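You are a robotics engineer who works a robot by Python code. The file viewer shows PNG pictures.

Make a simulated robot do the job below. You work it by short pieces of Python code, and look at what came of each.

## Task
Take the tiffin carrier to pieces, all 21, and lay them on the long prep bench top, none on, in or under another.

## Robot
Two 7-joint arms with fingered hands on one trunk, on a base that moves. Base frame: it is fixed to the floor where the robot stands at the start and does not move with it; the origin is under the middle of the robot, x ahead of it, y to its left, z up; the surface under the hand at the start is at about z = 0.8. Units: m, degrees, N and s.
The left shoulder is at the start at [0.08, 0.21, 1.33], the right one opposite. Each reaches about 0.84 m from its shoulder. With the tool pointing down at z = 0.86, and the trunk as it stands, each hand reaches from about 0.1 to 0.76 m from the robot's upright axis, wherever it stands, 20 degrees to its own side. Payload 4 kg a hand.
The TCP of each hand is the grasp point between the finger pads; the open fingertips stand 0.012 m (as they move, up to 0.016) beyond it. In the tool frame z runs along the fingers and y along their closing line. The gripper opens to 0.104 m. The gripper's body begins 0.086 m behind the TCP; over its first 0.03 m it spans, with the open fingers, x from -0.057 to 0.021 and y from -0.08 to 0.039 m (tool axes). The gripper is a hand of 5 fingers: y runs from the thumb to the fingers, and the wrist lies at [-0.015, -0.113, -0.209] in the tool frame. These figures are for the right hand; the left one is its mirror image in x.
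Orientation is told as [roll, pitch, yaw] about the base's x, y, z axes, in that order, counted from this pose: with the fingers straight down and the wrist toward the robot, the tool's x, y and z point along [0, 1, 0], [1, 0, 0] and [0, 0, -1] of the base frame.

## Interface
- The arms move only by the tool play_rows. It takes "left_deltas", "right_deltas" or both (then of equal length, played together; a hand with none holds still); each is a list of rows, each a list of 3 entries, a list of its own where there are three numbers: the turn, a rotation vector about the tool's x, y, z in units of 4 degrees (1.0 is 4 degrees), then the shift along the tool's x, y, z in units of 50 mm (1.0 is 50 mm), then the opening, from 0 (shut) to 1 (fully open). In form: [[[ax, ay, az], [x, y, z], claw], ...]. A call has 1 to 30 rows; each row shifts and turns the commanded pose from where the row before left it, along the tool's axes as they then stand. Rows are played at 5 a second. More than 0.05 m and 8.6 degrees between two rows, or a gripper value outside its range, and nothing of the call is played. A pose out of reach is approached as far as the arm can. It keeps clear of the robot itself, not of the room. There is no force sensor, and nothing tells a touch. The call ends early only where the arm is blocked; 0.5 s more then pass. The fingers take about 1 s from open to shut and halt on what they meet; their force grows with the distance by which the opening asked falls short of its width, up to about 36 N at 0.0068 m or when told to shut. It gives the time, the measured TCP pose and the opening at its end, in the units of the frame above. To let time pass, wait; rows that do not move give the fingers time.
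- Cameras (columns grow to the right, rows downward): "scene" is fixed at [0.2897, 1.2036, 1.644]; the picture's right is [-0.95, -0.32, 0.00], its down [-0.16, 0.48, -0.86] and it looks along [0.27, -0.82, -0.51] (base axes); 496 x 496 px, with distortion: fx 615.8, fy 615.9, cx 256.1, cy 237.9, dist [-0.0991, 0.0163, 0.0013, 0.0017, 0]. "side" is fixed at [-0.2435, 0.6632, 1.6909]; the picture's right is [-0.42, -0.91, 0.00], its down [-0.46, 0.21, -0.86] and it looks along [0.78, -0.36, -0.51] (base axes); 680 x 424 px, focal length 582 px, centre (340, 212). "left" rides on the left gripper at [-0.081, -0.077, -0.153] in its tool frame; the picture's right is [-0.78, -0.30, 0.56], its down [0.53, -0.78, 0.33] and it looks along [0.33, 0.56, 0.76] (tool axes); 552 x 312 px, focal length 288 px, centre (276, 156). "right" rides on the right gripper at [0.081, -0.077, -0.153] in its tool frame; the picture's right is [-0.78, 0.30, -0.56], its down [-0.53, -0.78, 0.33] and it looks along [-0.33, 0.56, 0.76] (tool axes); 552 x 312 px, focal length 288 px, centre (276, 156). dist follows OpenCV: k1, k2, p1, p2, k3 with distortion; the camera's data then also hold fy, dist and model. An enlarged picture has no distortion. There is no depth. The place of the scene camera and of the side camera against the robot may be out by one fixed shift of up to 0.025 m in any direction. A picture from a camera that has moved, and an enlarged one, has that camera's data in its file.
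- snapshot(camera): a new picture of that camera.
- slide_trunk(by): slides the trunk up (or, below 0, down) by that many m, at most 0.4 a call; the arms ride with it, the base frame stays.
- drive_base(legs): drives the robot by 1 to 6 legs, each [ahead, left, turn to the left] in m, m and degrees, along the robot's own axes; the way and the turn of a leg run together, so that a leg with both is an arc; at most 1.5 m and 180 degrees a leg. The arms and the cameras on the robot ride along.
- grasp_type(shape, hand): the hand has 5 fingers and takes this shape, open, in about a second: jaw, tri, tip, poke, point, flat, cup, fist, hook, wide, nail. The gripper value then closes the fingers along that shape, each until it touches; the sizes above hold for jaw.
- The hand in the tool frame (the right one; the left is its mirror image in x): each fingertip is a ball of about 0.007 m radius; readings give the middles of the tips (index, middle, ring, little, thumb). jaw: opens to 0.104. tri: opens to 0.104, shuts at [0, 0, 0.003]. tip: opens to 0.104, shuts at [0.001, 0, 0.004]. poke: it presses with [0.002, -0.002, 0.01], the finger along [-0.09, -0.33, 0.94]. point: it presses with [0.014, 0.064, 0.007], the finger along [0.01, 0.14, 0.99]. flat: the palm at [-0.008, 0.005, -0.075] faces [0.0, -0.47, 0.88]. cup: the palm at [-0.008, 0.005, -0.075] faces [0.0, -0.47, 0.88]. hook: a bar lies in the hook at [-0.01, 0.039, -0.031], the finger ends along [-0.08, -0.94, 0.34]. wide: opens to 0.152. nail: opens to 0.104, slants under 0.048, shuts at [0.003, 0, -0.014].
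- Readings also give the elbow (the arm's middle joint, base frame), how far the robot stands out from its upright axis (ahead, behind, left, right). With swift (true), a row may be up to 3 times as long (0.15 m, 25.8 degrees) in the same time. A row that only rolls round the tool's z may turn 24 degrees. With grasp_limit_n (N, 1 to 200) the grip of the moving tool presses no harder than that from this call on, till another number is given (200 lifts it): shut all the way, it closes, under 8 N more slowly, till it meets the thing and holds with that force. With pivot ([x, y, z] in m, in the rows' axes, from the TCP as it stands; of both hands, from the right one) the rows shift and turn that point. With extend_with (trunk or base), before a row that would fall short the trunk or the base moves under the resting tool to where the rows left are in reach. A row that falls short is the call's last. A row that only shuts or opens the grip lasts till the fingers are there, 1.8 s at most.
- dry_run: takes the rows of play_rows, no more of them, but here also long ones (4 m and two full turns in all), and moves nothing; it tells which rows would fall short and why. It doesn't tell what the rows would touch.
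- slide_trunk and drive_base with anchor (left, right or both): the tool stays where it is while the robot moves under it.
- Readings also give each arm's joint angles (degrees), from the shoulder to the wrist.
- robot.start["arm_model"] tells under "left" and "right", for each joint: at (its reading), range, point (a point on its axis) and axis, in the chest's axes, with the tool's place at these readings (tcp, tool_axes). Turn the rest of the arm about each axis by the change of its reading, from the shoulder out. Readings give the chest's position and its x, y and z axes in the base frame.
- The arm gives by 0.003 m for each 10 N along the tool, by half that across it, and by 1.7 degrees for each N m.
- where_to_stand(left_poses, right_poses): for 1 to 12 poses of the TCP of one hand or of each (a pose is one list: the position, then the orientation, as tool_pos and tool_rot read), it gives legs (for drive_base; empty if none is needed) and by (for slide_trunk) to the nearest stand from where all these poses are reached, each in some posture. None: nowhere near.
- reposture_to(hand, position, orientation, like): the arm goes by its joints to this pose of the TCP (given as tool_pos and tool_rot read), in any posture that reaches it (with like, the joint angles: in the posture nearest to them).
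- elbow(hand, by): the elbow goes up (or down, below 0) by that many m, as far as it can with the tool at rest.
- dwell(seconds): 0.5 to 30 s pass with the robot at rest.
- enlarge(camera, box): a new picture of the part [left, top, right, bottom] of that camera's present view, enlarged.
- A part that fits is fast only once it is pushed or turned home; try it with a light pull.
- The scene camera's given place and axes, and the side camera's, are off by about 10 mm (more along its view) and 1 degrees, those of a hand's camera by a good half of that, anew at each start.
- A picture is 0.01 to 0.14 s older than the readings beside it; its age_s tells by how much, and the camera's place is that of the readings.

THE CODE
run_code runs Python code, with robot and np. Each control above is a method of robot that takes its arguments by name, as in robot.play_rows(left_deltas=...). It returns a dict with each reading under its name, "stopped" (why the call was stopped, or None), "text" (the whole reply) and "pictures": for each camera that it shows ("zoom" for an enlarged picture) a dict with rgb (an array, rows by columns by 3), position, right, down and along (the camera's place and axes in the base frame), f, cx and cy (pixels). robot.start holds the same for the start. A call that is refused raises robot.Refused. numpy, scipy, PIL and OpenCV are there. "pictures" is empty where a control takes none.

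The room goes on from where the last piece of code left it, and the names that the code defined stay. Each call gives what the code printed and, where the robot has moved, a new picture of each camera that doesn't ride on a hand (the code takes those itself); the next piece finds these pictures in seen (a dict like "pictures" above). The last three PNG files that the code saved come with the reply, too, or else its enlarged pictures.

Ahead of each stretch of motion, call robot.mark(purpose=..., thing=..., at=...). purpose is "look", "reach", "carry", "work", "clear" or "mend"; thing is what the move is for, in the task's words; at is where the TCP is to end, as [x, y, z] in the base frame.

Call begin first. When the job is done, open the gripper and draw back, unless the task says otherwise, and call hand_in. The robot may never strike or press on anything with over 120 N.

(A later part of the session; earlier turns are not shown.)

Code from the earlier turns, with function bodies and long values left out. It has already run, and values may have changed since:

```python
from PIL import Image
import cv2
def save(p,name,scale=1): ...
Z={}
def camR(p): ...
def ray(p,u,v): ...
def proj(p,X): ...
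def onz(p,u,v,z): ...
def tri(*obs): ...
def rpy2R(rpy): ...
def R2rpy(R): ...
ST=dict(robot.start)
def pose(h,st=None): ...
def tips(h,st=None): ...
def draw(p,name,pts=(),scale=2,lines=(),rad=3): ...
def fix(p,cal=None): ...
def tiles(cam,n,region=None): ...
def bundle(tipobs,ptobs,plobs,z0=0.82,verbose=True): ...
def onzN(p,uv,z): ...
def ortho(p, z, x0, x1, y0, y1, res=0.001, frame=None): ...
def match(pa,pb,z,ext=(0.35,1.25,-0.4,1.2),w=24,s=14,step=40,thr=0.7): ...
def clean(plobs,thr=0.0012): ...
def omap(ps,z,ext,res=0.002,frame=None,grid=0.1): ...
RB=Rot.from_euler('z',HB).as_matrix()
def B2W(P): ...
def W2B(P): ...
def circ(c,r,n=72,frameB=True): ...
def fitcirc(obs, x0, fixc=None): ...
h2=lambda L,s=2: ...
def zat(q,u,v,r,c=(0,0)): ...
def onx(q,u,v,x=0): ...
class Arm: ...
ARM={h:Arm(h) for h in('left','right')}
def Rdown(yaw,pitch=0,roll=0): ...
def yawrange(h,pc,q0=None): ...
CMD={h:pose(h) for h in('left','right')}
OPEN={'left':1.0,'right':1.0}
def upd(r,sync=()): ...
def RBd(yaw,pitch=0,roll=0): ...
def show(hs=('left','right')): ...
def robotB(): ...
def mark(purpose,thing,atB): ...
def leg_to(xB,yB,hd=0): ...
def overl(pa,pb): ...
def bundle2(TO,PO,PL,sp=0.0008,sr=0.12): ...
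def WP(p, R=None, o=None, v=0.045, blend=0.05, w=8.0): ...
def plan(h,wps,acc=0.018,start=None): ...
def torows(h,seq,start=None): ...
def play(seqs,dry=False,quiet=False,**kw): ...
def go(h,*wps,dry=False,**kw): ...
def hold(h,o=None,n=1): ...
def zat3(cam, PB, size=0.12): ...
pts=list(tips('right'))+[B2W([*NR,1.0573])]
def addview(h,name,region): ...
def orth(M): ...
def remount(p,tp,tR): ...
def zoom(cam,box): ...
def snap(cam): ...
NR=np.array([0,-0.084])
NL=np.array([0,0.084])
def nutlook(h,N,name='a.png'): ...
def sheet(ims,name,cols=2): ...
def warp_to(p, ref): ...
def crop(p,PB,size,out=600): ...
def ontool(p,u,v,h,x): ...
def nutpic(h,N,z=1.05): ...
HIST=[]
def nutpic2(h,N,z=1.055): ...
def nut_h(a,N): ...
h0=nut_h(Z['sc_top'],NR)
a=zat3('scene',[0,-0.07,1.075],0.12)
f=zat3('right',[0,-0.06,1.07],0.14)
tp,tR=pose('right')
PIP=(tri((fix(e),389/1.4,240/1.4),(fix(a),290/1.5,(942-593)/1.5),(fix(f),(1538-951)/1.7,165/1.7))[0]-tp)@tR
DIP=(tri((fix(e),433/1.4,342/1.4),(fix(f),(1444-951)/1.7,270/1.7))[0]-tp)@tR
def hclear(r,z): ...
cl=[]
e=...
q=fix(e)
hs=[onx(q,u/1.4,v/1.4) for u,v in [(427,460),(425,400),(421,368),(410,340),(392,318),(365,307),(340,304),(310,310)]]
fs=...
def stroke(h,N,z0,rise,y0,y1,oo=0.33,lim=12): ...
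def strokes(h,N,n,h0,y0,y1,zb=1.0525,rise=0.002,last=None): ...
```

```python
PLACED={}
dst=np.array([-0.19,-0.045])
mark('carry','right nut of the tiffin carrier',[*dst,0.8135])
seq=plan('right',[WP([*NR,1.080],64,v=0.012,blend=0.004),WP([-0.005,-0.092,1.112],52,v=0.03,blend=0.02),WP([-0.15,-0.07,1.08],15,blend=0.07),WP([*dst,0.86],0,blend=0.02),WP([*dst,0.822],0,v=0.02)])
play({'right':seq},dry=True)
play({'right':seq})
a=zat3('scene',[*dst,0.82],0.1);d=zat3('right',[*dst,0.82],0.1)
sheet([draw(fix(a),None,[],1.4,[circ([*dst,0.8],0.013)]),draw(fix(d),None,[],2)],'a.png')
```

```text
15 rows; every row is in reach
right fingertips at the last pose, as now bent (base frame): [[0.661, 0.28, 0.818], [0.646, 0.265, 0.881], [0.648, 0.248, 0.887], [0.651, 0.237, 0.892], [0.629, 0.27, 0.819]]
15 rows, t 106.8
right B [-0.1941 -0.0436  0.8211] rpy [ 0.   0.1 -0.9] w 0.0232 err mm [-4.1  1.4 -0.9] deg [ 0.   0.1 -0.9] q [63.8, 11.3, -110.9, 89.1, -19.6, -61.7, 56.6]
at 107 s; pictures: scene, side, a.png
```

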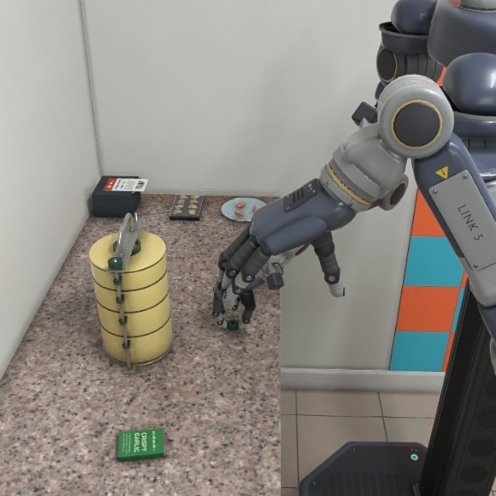

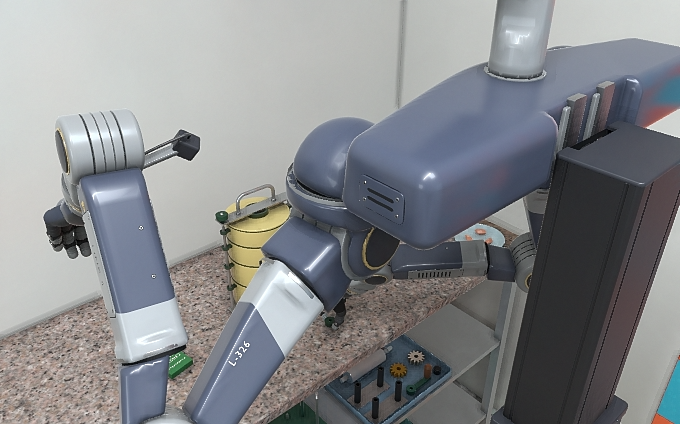

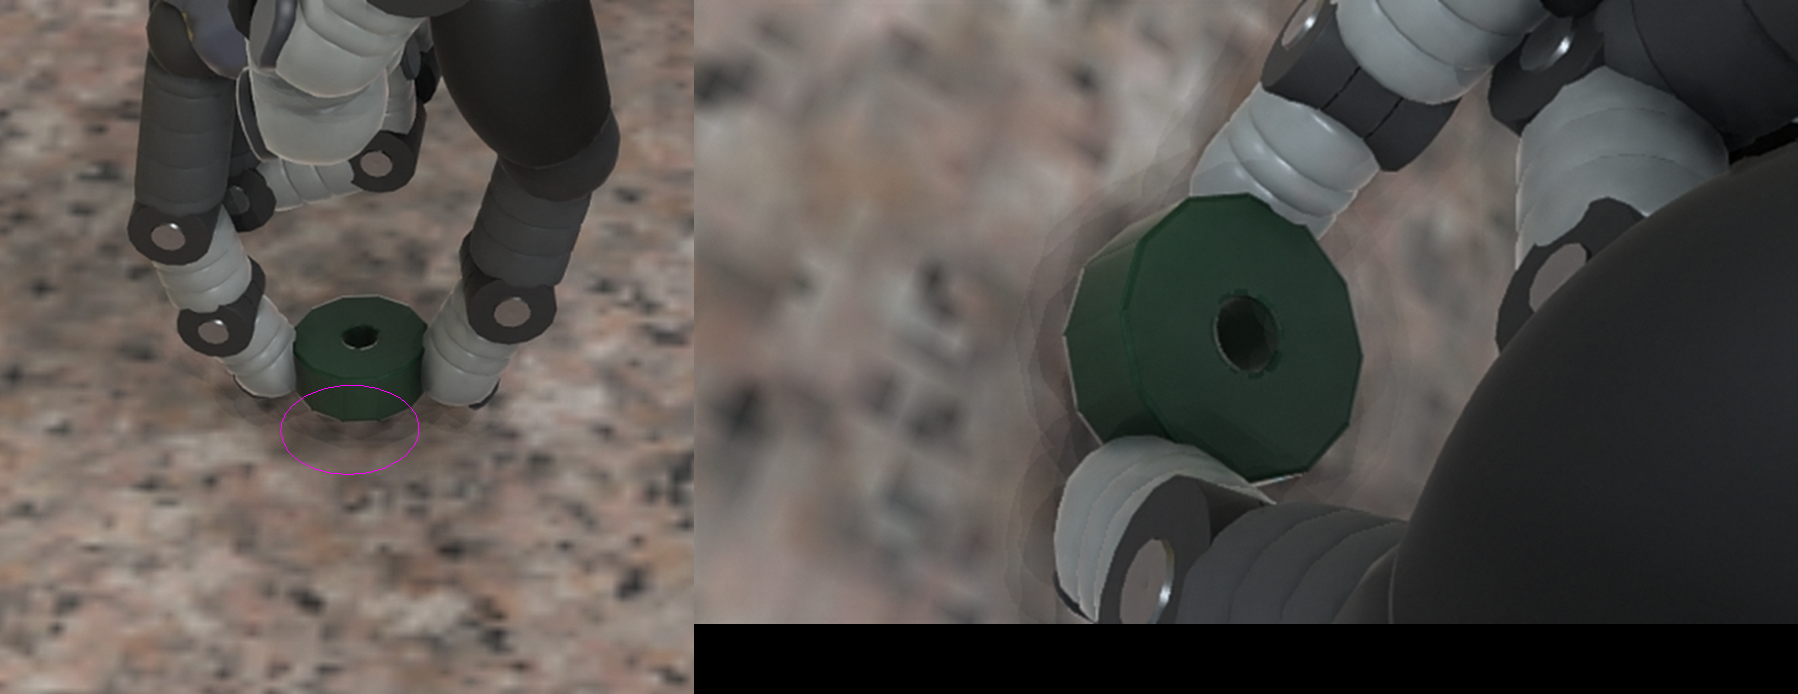

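```python
X,err=tri((fix(a),360/1.4,336/1.4),(fix(d),(1246-694)/2,332/2)); print(W2B(X),err)
dz=X[2]-0.8155
zc=CMD['right'][0][2]-dz; print(dz,zc)
go('right',WP([*dst,zc],0,v=0.004))
print(W2B(pose('right')[0]))
mark('clear','right nut of the tiffin carrier',[-0.17,-0.22,1.12])
play({'right':hold('right',0.4)+plan('right',[WP([*dst,0.87],0,0.42,v=0.03,blend=0.03),WP([-0.17,-0.22,1.12],0,0.5)],start=(*CMD['right'],0.4))})
PLACED['nutR']=W2B(X)[:2]
# left arm: find a posture over the left nut
A=ARM['left']; ch=np.array(ST['chest position']); Rc=orth(np.array(ST['chest axes']).T)
def toChest(p,R):
    ch=np.array(ST['chest position']); Rc=orth(np.array(ST['chest axes']).T); return Rc.T@(p-ch),Rc.T@R
print(np.round(np.degrees(A.ik(*toChest(B2W([*NL,1.12]),RBd(-45)),np.radians([-20,55,45,70,20,-80,-40]),200)[0])))
go('left',WP([*NL,1.12],-45,0.36),dry=True)
```

```text
[-0.1925 -0.0447  0.8223] [0.0004, 0.0004]
0.0067646910418756034 0.8152353089581243
2 rows, t 107.5
right B [-0.1917 -0.0428  0.8158] rpy [ 0.   0.  -0.9] w 0.0232 err mm [-1.7  2.2  0.6] deg [ 0.   0.  -0.9] q [63.4, 10.9, -110.2, 87.8, -20.0, -60.5, 56.7]
[-0.1917 -0.0428  0.8158]
11 rows, t 111.0
right B [-0.175  -0.2186  1.12  ] rpy [ 0.1  0.  -0.7] w 0.0511 err mm [-5.   1.4  0. ] deg [ 0.1 -0.  -0.7] q [53.4, 42.4, -56.6, 126.4, 30.7, -107.0, 29.4]
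[ -20.   56.   27.   74.    4. -100.  -45.]
13 rows; left hand would fall short: row 5, 6, 7, 8, 9, 10, 11, 12, 13 (row 5: joint 1, 2 at its end (1 is at the shoulder); short by 0.011 m and 1.0 degrees; another posture of the arm reaches the last pose; with extend_with the robot looks for a place from which the rows are in reach)
left fingertips at the last pose, as now bent (base frame): [[0.839, 0.415, 1.118], [0.848, 0.429, 1.117], [0.856, 0.444, 1.121], [0.861, 0.458, 1.14], [0.738, 0.476, 1.119]]
at 111 s; pictures: scene, side
```

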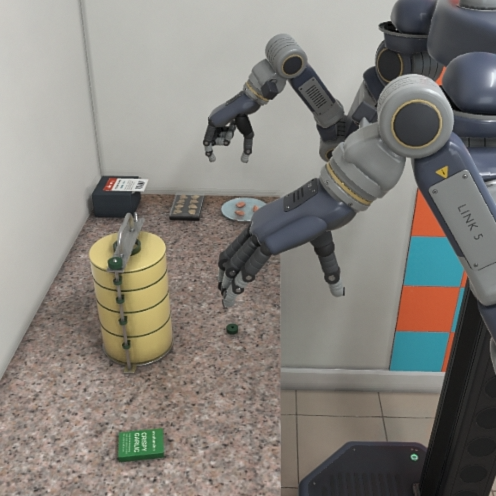

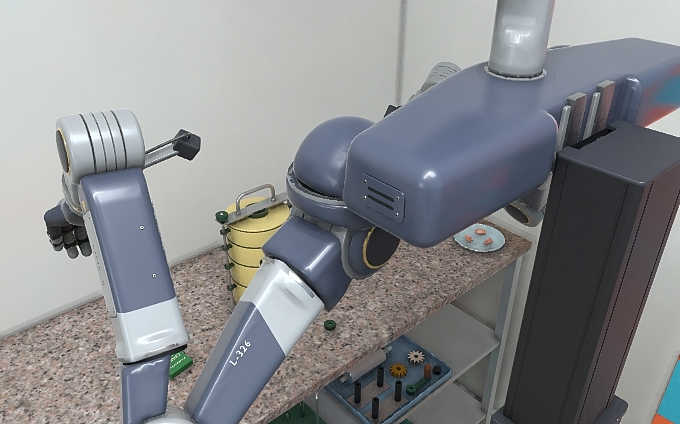

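```python
def sync(*hs):
    for h in hs: CMD[h]=pose(h)
def repost(h,PB,R,q0):
    if np.isscalar(R): R=RBd(R)
    q,e=ARM[h].ik(*toChest(B2W(PB),R),np.radians(q0),200); print('ik',np.round(np.degrees(q)),e)
    r=upd(robot.reposture_to(hand=h,position=[float(v) for v in B2W(PB)],orientation=[float(v) for v in R2rpy(R)],like=[float(v) for v in np.degrees(q)]),(h,))
    show([h]); return r
mark('reach','left nut of the tiffin carrier',[-0.07,0.17,1.20])
r=repost('left',[-0.07,0.17,1.20],-25,[-20,56,40,74,4,-100,-45])
upd(robot.grasp_type(shape='tip',hand='left'),('left',)); OPEN['left']=1.0
mark('reach','left nut of the tiffin carrier',[*NL,1.053])
go('left',WP([*NL,1.125],-55,0.4,blend=0.015),WP([*NL,1.095],-62,0.36,v=0.02))
a=zat3('scene',[*NL,1.08],0.12);d=zat3('left',[*NL,1.07],0.12)
pts=list(tips('left'))+[B2W([*NL,1.0573])]
sheet([draw(fix(a),None,pts,1.4),draw(fix(d),None,pts,2)],'a.png')
```

```text
ik [ -32.   69.   50.   97.  -29. -113.  -53.] 2.27502207604176e-05
Traceback (most recent call last):
  File "code37", line 10, in <module>
    r=repost('left',[-0.07,0.17,1.20],-25,[-20,56,40,74,4,-100,-45])
  File "code37", line 7, in repost
    r=upd(robot.reposture_to(hand=h,position=[float(v) for v in B2W(PB)],orientation=[float(v) for v in R2rpy(R)],like=[float(v) for v in np.degrees(q)]),(h,))
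          ~~~~~~~~~~~~~~~~~~^^^^^^^^^^^^^^^^^^^^^^^^^^^^^^^^^^^^^^^^^^^^^^^^^^^^^^^^^^^^^^^^^^^^^^^^^^^^^^^^^^^^^^^^^^^^^^^^^^^^^^^^^^^^^^^^^^^^^^^^^^^^^
Refused: it found no way there; nothing moved
at 111 s; pictures: scene, side
```

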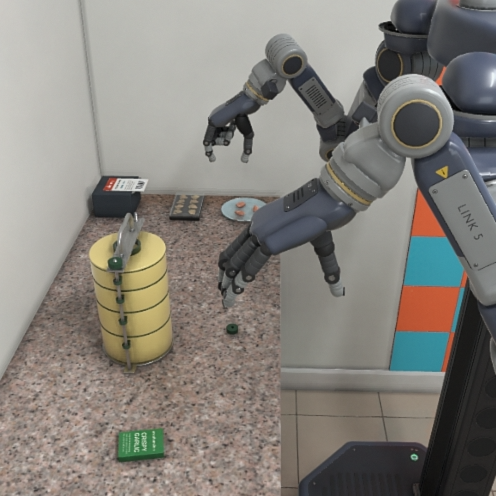

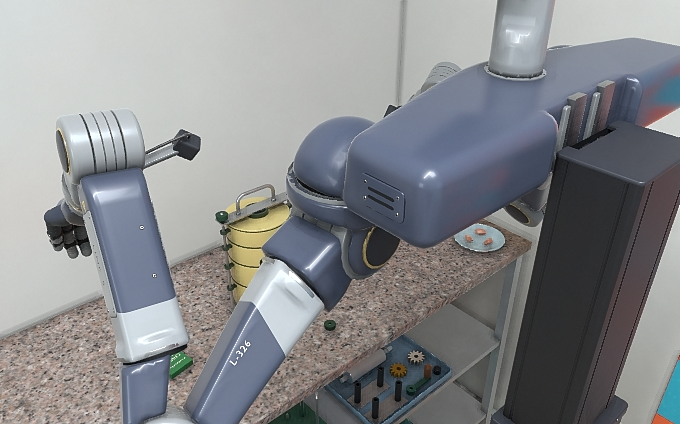

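```python
def fromChest(p):
    ch=np.array(ST['chest position']); Rc=orth(np.array(ST['chest axes']).T); return ch+p@Rc.T
qs=np.radians(ST['left_joint angles']); A=ARM['left']
print(W2B(fromChest(A.fk(qs)[0])),W2B(pose('left')[0]))
for PB,yaw in [([-0.07,0.17,1.20],-25),([-0.10,0.22,1.10],-20),([-0.12,0.25,1.05],-20),([-0.15,0.3,1.0],-10),([-0.18,0.3,0.97],0),([-0.12,0.3,1.10],0)]:
  for q0 in ([-20,56,40,74,4,-100,-45],[-60,40,80,100,-30,-100,-30],[0,40,0,100,0,-100,-30]):
    q,e=A.ik(*toChest(B2W(PB),RBd(yaw)),np.radians(q0),200)
    P=np.array([W2B(fromChest(A.fk(qs+(q-qs)*t)[0])) for t in np.linspace(0,1,21)])
    u=(P[-1]-P[0])/np.linalg.norm(P[-1]-P[0]); dev=np.linalg.norm((P-P[0])-np.outer((P-P[0])@u,u),axis=1).max()
    print(PB,yaw,np.round(np.degrees(q)),round(e,4),'minz',P[:,2].min().round(3),'dev',dev.round(3),'mid',P[10].round(3))
```

```text
[-0.2864  0.3969  1.2339] [-0.2834  0.3978  1.2327]
[-0.07, 0.17, 1.2] -25 [ -32.   69.   50.   97.  -29. -113.  -53.] 0.0 minz 0.933 dev 0.31 mid [-0.302  0.249  0.934]
[-0.07, 0.17, 1.2] -25 [ -33.   71.   52.   97.  -32. -112.  -55.] 0.0 minz 0.932 dev 0.31 mid [-0.3    0.251  0.933]
[-0.07, 0.17, 1.2] -25 [  14.   55.  -13.   97.   29. -113.   -7.] 0.0 minz 0.982 dev 0.295 mid [-0.308  0.156  0.987]
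[-0.1, 0.22, 1.1] -20 [ -21.   41.   42.  106.   -3. -108.  -42.] 0.0 minz 0.947 dev 0.249 mid [-0.326  0.295  0.956]
[-0.1, 0.22, 1.1] -20 [ -34.   54.   64.  106.  -21. -105.  -59.] 0.0 minz 0.94 dev 0.243 mid [-0.307  0.315  0.951]
[-0.1, 0.22, 1.1] -20 [   3.   34.   11.  106.   14. -107.  -26.] 0.0 minz 0.952 dev 0.261 mid [-0.341  0.255  0.955]
[-0.12, 0.25, 1.05] -20 [ -20.   32.   48.  107.    4. -103.  -47.] 0.0 minz 0.943 dev 0.217 mid [-0.331  0.327  0.962]
[-0.12, 0.25, 1.05] -20 [ -34.   47.   71.  107.  -13. -102.  -64.] 0.0 minz 0.939 dev 0.209 mid [-0.314  0.346  0.961]
[-0.12, 0.25, 1.05] -20 [   7.   24.   13.  107.   18. -101.  -32.] 0.0 minz 0.942 dev 0.239 mid [-0.353  0.285  0.952]
[-0.15, 0.3, 1.0] -10 [-21.  21.  56. 108.   9. -94. -44.] 0.0001 minz 0.94 dev 0.173 mid [-0.331  0.37   0.976]
[-0.15, 0.3, 1.0] -10 [-34.  37.  80. 108.  -5. -95. -62.] 0.0 minz 0.94 dev 0.164 mid [-0.314  0.386  0.978]
[-0.15, 0.3, 1.0] -10 [ 12.  14.  16. 108.  18. -91. -33.] 0.0 minz 0.927 dev 0.211 mid [-0.365  0.328  0.95 ]
[-0.18, 0.3, 0.97] 0 [-33.   5.  61. 113.  13. -83. -27.] 0.0 minz 0.947 dev 0.125 mid [-0.309  0.395  1.004]
[-0.18, 0.3, 0.97] 0 [-51.  28.  94. 113.  -0. -85. -50.] 0.0 minz 0.953 dev 0.111 mid [-0.285  0.407  1.014]
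[-0.18, 0.3, 0.97] 0 [ 10.   3.  16. 113.  15. -82. -23.] 0.0 minz 0.918 dev 0.186 mid [-0.371  0.356  0.954]
[-0.12, 0.3, 1.1] 0 [ -15.   40.   45.  110.   -9. -106.  -36.] 0.0 minz 0.951 dev 0.24 mid [-0.33   0.325  0.961]
[-0.12, 0.3, 1.1] 0 [ -28.   54.   66.  110.  -25. -101.  -53.] 0.0 minz 0.948 dev 0.229 mid [-0.31   0.343  0.96 ]
[-0.12, 0.3, 1.1] 0 [   8.   32.   15.  110.    6. -106.  -19.] 0.0 minz 0.953 dev 0.259 mid [-0.348  0.286  0.957]
at 111 s; pictures: none, as the robot has not moved
```

```python
for PB,yaw in [([-0.12,0.24,1.08],-20),([-0.14,0.26,1.03],-15),([-0.15,0.27,0.99],-10),([-0.18,0.3,0.97],0)]:
    mark('reach','left nut of the tiffin carrier',PB)
    try:
        r=repost('left',PB,yaw,[-25,40,55,100,0,-100,-45]); break
    except robot.Refused as ex: print('refused',PB,ex)
else: raise SystemExit
upd(robot.grasp_type(shape='tip',hand='left'),('left',)); OPEN['left']=1.0
mark('reach','left nut of the tiffin carrier',[*NL,1.053])
wps=[WP([-0.05,0.16,1.125],-45,0.5,blend=0.06),WP([*NL,1.12],-62,0.36,blend=0.02),WP([*NL,1.09],-62,0.36,v=0.02)]
rr=go('left',*wps,dry=True)
if 'every row' in rr['text']:
    go('left',*wps)
    a=zat3('scene',[*NL,1.08],0.12);d=zat3('left',[*NL,1.07],0.12)
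    pts=list(tips('left'))+[B2W([*NL,1.0573])]
    sheet([draw(fix(a),None,pts,1.4),draw(fix(d),None,pts,2)],'a.png')
```

```text
ik [ -24.   39.   51.  109.   -3. -108.  -49.] 2.156269174918324e-05
left B [-0.1191  0.2402  1.081 ] rpy [ -0.2   0.3 -20.2] w 0.1035 err mm [0. 0. 0.] deg [0. 0. 0.] q [-29.4, 44.5, 59.8, 109.3, -10.2, -108.2, -56.0]
8 rows; every row is in reach
left fingertips at the last pose, as now bent (base frame): [[0.831, 0.407, 1.087], [0.795, 0.458, 1.136], [0.803, 0.472, 1.142], [0.81, 0.482, 1.147], [0.749, 0.491, 1.088]]
8 rows, t 119.6
left B [-0.0011  0.083   1.0898] rpy [  0.4  -0.2 -62.1] w 0.0305 err mm [-1.1 -1.  -0.2] deg [ 0.  -0.4 -0. ] q [-25.0, 61.2, 44.9, 66.6, -4.3, -102.3, -70.0]
at 120 s; pictures: scene, side, a.png
```

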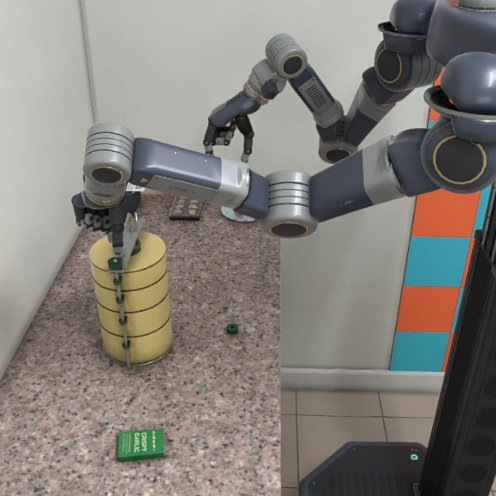

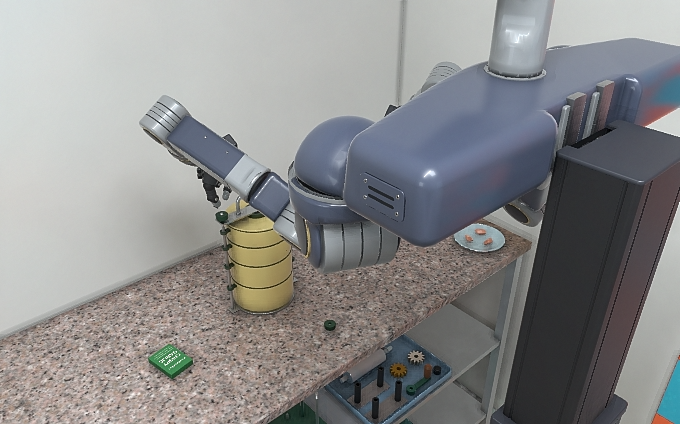

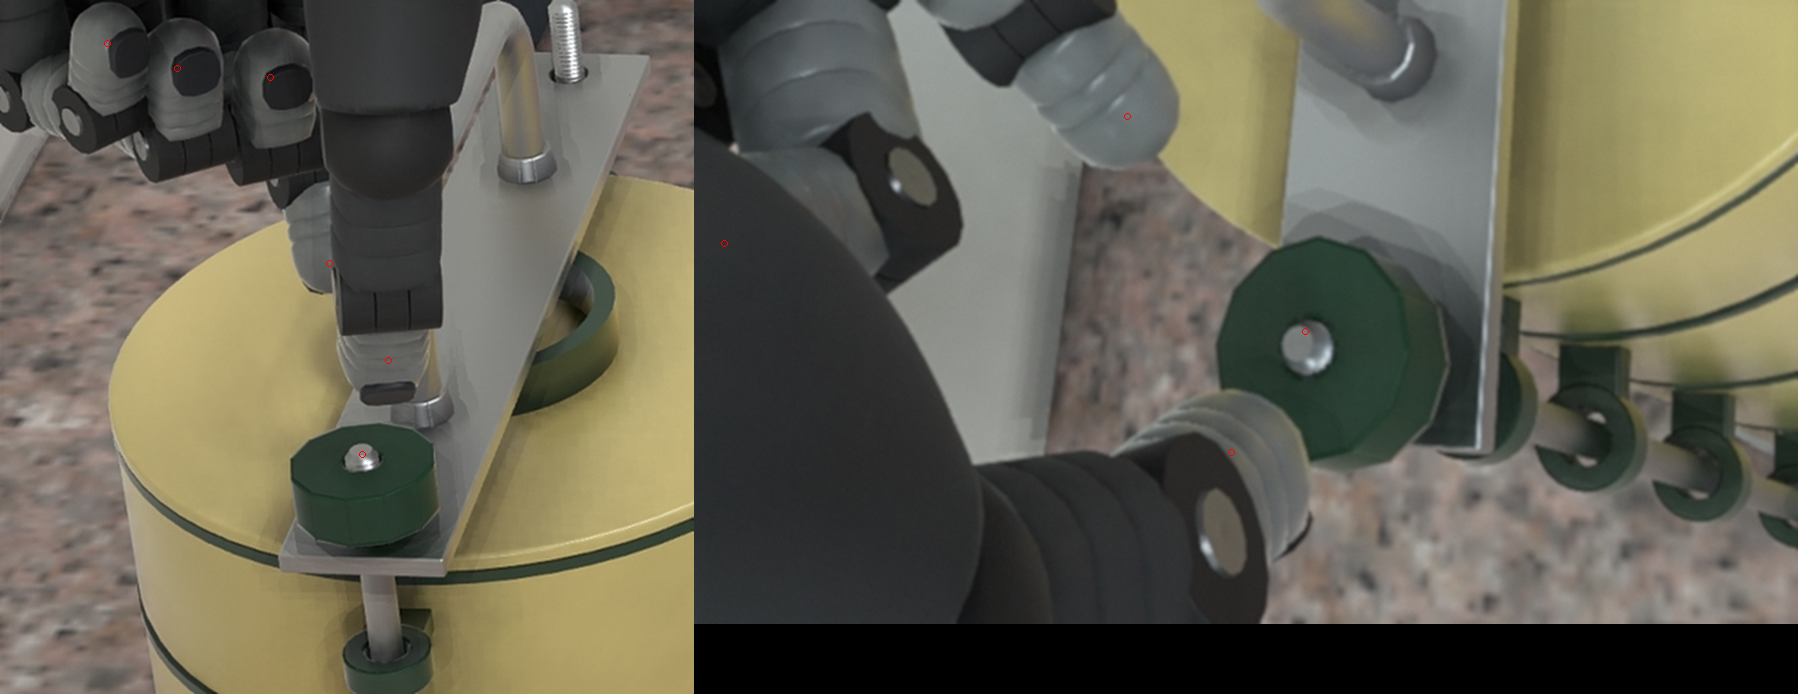

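```python
print(W2B(onz(fix(d),(1303-694)/2,347/2,1.0573)),W2B(onz(fix(a),362/1.4,450/1.4,1.0578)),ST['left_fingertips'])
hL=nut_h(a,NL); NLc=np.array([0.0003,0.0852])
go('left',WP([*NLc,1.0528],-62,0.41,v=0.015))
mark('work','left nut of the tiffin carrier',[*NL,1.057])
p=CMD['left'][0]; seq=[(p,RBd(-62),0.0)]+[(p,RBd(-62+123*(t*0.75+0.25*(1-(1-t)**2))),0.0) for t in np.arange(1,12)/11]
play({'left':seq},grasp_limit_n=12); print(ST['left_fingertips'])
a=zat3('scene',[*NL,1.06],0.12);d=zat3('left',[*NL,1.06],0.12);e=zat3('side',[*NL,1.06],0.12)
sheet([draw(fix(a),None,[],1.4),draw(fix(d),None,[],2),draw(fix(e),None,[],1.4)],'a.png')
print(nut_h(a,NL)-hL)
```

```text
[0.0002 0.0857 1.0573] [0.0002 0.0832 1.0578] [[-0.001, 0.0187, 0.0037], [0.0095, -0.0038, -0.0483], [0.0254, -0.0074, -0.0556], [0.0365, -0.0086, -0.0634], [-0.0012, -0.0202, 0.002]]
3 rows, t 120.7
left B [-0.0018  0.0828  1.0516] rpy [  0.4  -0.2 -62.1] w 0.0421 err mm [-2.1 -2.4 -1.2] deg [ 0.  -0.4 -0. ] q [-25.7, 57.6, 47.4, 65.4, -3.5, -98.0, -72.5]
12 rows, t 125.0
left B [-0.0006  0.083   1.0531] rpy [-0.2 -0.1 60.9] w 0.0001 err mm [-0.9 -2.2  0.3] deg [-0.  -0.2 -0.2] q [-47.2, 61.4, 48.6, 58.5, -76.3, -87.7, 63.3]
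[[-0.002, 0.0031, 0.0034], [0.0079, -0.0039, -0.0526], [0.0254, -0.0064, -0.06], [0.0356, -0.0079, -0.0661], [-0.0003, -0.0099, 0.0024]]
-19.526181353767562
at 125 s; pictures: scene, side, a.png
```

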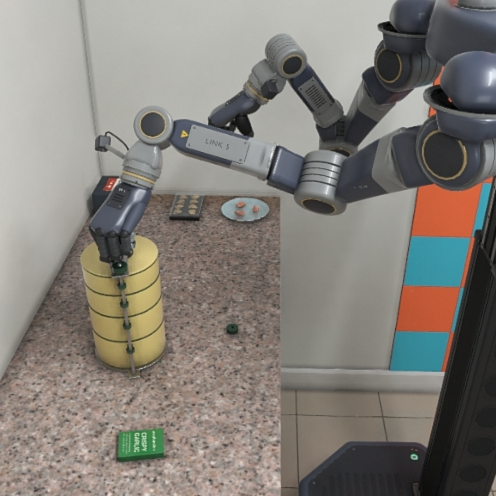

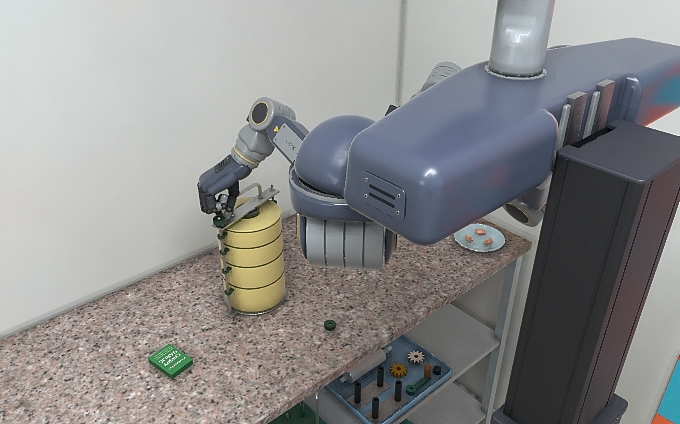

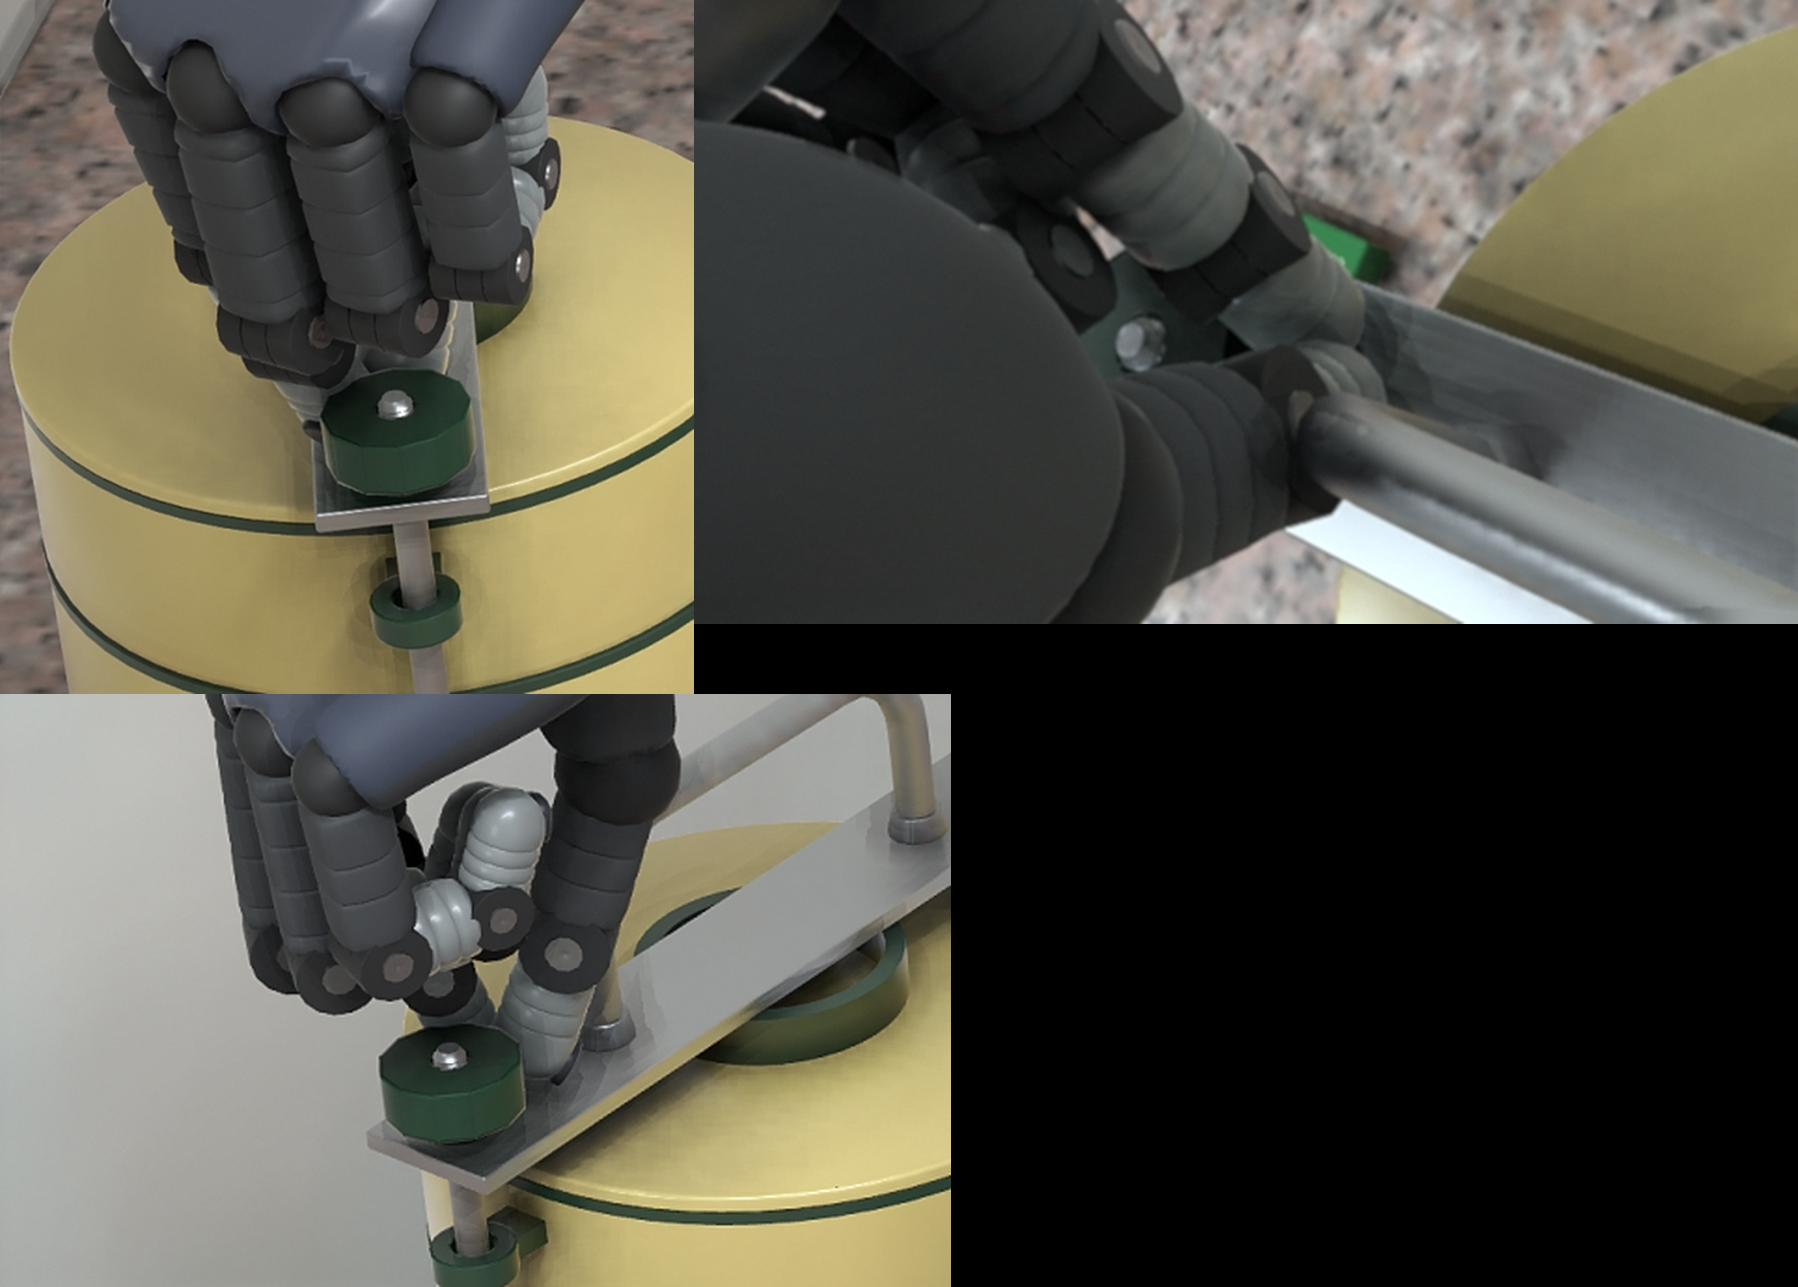

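```python
X,err=tri((fix(a),394/1.4,399/1.4),(fix(e),450/1.4,(1050-694)/1.4),(fix(d),(1134-694)/2,345/2)); print('left rod',W2B(X),err)
a2=zat3('scene',[0.01,0.02,0.93],0.36); e2=zat3('side',[0.01,0.02,0.95],0.52); rr=snap('right')
sheet([draw(fix(a2),None,[],1.8),draw(fix(e2),None,[],1.45),draw(fix(rr),None,[],1.6)],'a.png')
print(W2B(tips('left')))
```

```text
left rod [-0.0113  0.0968  1.0578] [0.0007, 0.0002, 0.0006]
[[ 0.0026  0.0847  1.0497]
 [-0.0097  0.0835  1.1057]
 [-0.0262  0.0898  1.113 ]
 [-0.0358  0.0935  1.1191]
 [-0.0052  0.0742  1.0507]]
at 125 s; pictures: a.png
```

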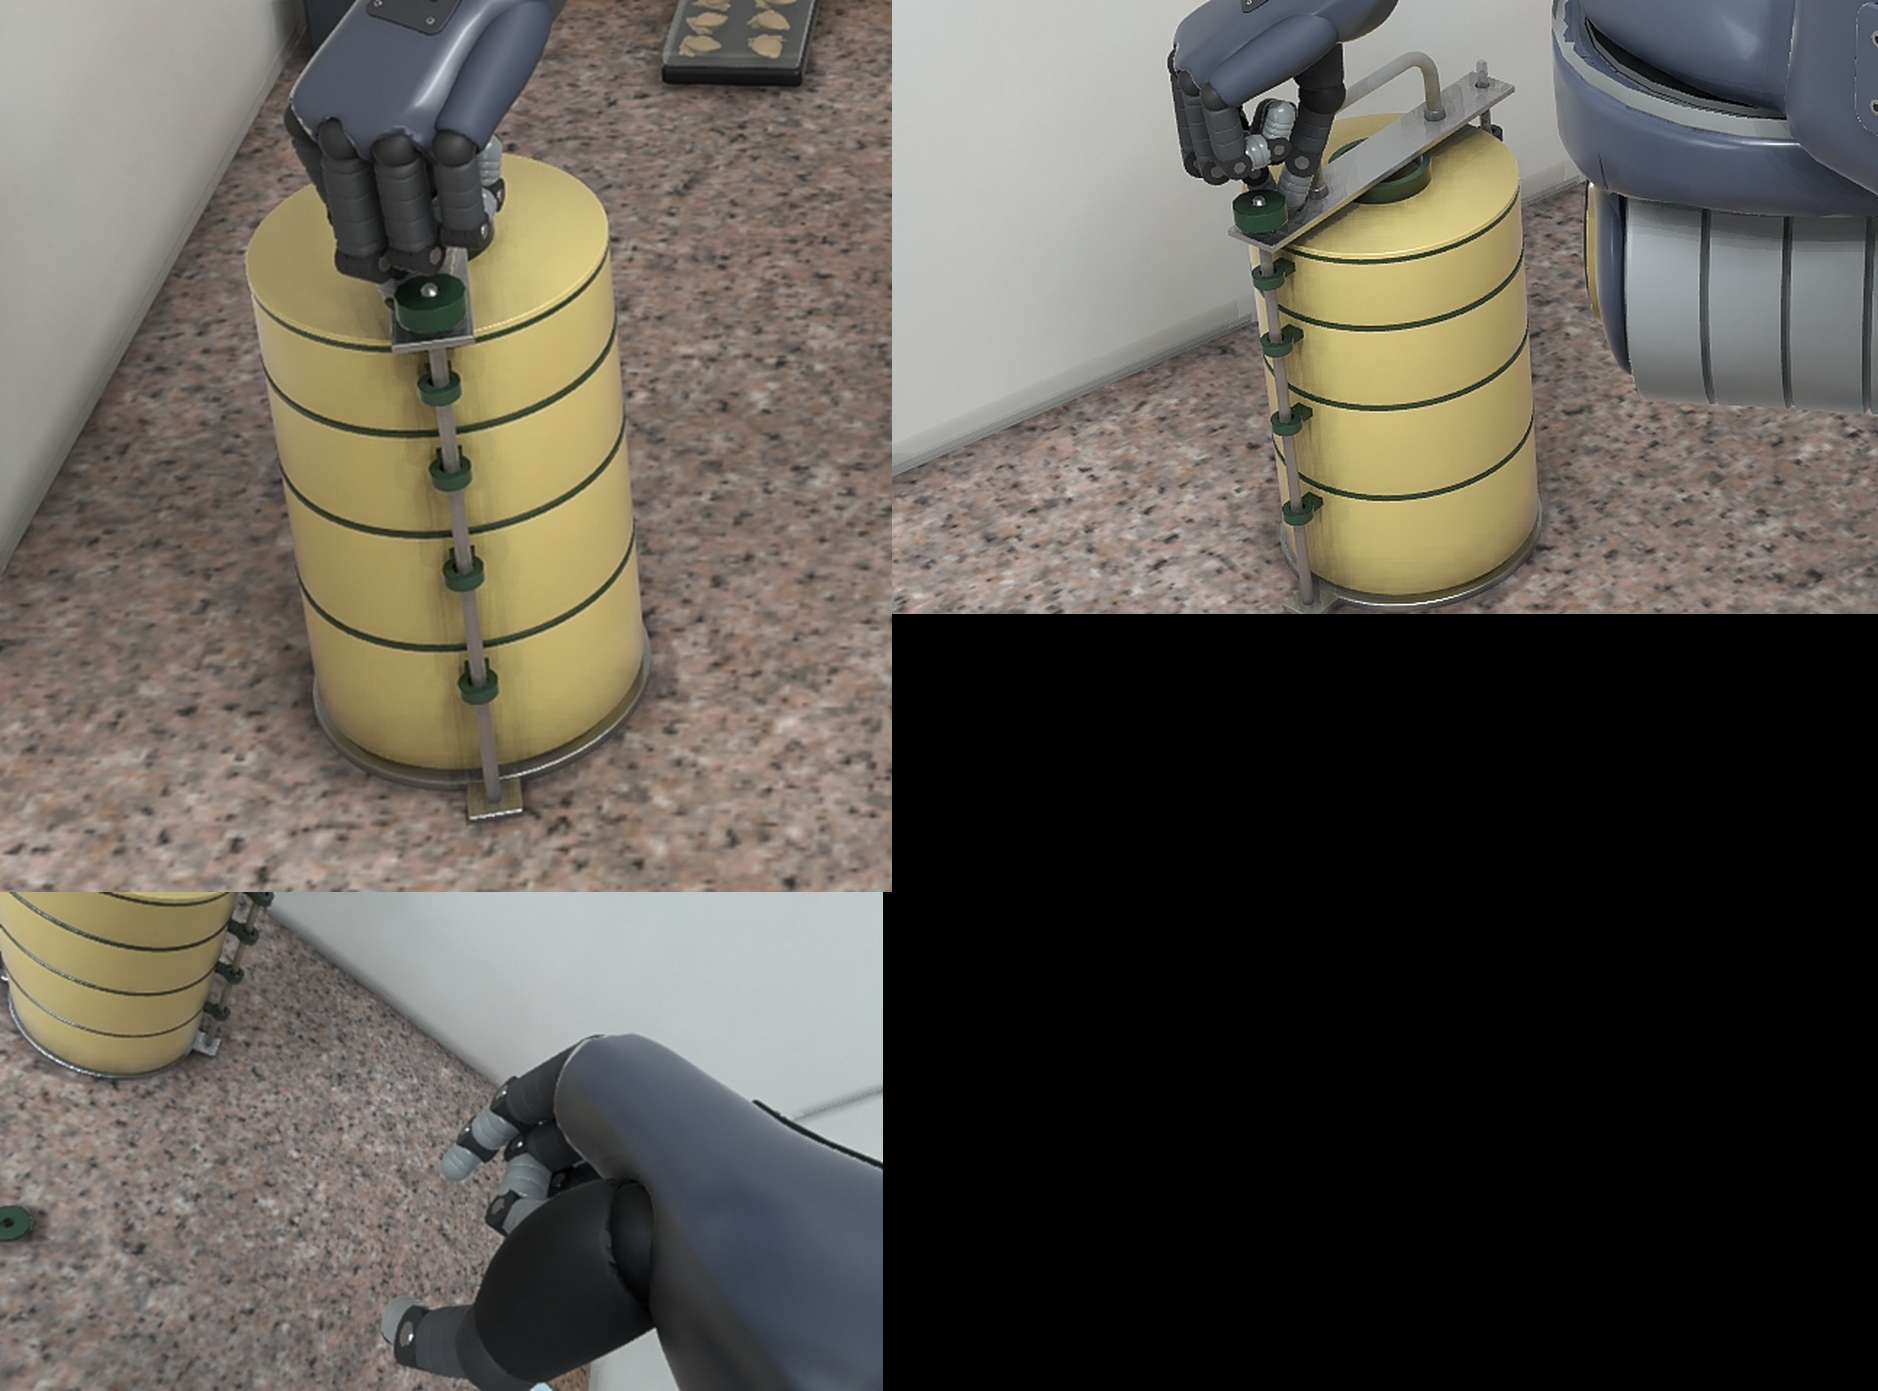

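```python
def topview(p,cB,size,z,out=600,ang=0):
    # rectified view on plane z; image up = +x (turned by ang), left = +y
    q=fix(p); g=(np.arange(out)+0.5)/out-0.5; X,Y=np.meshgrid(-g*size,-g*size,indexing='ij'); ca,sa=np.cos(np.radians(ang)),np.sin(np.radians(ang))
    P=B2W(np.c_[cB[0]+ca*X.ravel()-sa*Y.ravel(),cB[1]+sa*X.ravel()+ca*Y.ravel(),np.full(X.size,z)]); uv=proj(q,P).astype(np.float32)-0.5
    return Image.fromarray(cv2.remap(p['rgb'].astype(np.uint8),uv[:,0].reshape(out,out),uv[:,1].reshape(out,out),cv2.INTER_CUBIC))
e3=zat3('side',[0.04,-0.06,1.05],0.1); a3=zat3('scene',[-0.01,0.097,1.05],0.06); r3=zat3('right',[0.04,-0.065,0.83],0.12)
rodR=W2B(onz(fix(e2),(1482-892)/1.45,62/1.45,1.0575)); rodL=W2B(X); print(rodL,rodR,np.linalg.norm(rodL-rodR))
print('foot L',W2B(onz(fix(a2),492/1.8,798/1.8,0.8035)))
ang=np.degrees(np.arctan2(-(rodL-rodR)[0],(rodL-rodR)[1])); print(ang)
sheet([topview(Z['sc_top'],NL,0.04,1.0555,470),topview(a3,rodL,0.04,1.0555,470,ang),topview(Z['sd_top'],NL,0.04,1.0555,470),topview(e,rodL,0.04,1.0555,470,ang),draw(fix(e3),None,[B2W(rodR)],1.3),draw(fix(r3),None,[B2W([*rodR[:2],0.8035])],1.7)],'a.png',4)
```

```text
[-0.0113  0.0968  1.0578] [ 0.0318 -0.0661  1.0575] 0.16854835683880048
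foot L [-0.0091  0.0945  0.8035]
14.835434476618692
at 125 s; pictures: a.png
```

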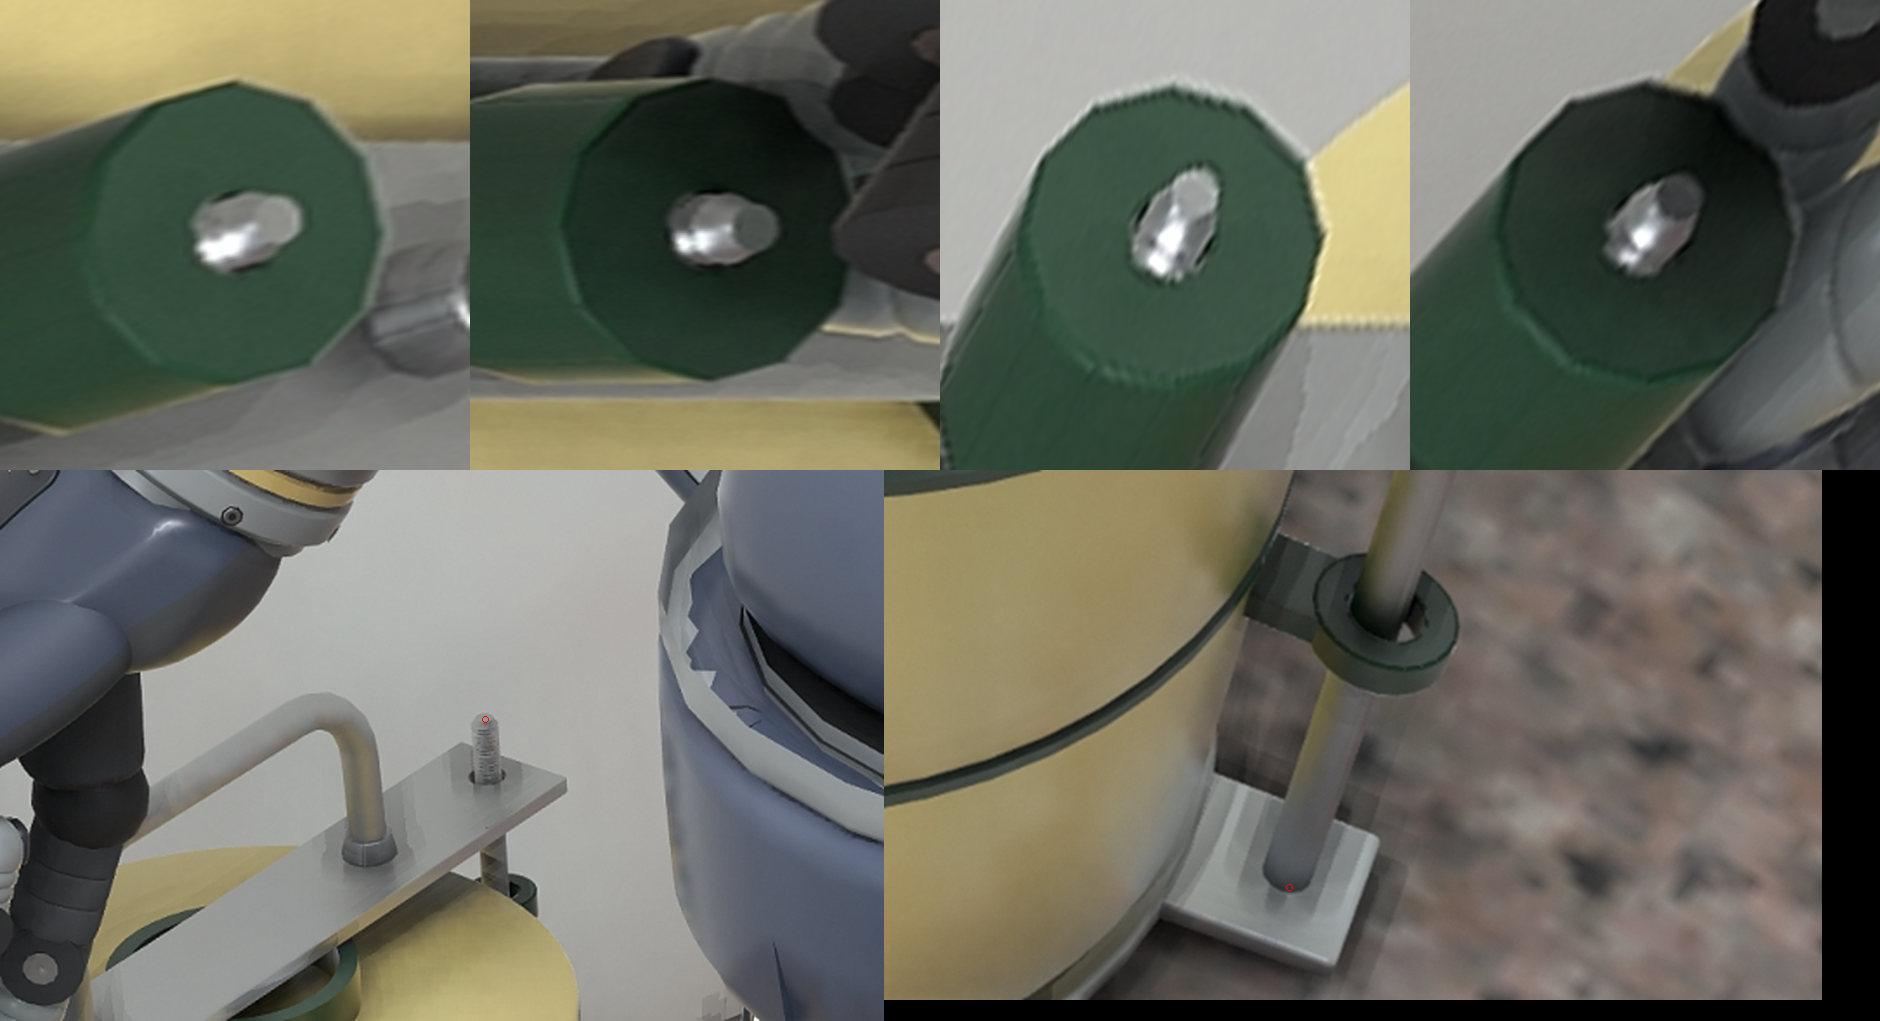

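```python
mark('mend','left nut of the tiffin carrier',[-0.008,0.094,1.115])
sync('left')
p=W2B(CMD['left'][0])
go('left',WP([p[0],p[1],1.075],None,0.0,v=0.008,blend=0.004),WP([-0.010,0.096,1.118],20,0.3,v=0.02))
upd(robot.grasp_type(shape='tri',hand='left'),('left',)); OPEN['left']=1.0
upd(robot.grasp_type(shape='tri',hand='right'),('right',)); OPEN['right']=1.0
a=zat3('scene',[0.01,0.015,1.06],0.2); e=zat3('side',[0.01,0.015,1.06],0.28); d=zat3('left',[0,0.06,1.05],0.2)
pts=[B2W(rodL),B2W(rodR)]
sheet([draw(fix(a),None,pts,1.6),draw(fix(d),None,pts,2),draw(fix(e),None,pts,2)],'a.png')
```

```text
8 rows, t 127.4
left B [-0.0091  0.0968  1.118 ] rpy [ 0.   0.  20.1] w 0.0301 err mm [0.9 0.8 0. ] deg [-0.   0.   0.1] q [-49.3, 59.9, 49.8, 83.5, -54.4, -83.0, 7.2]
at 130 s; pictures: scene, side, a.png
```

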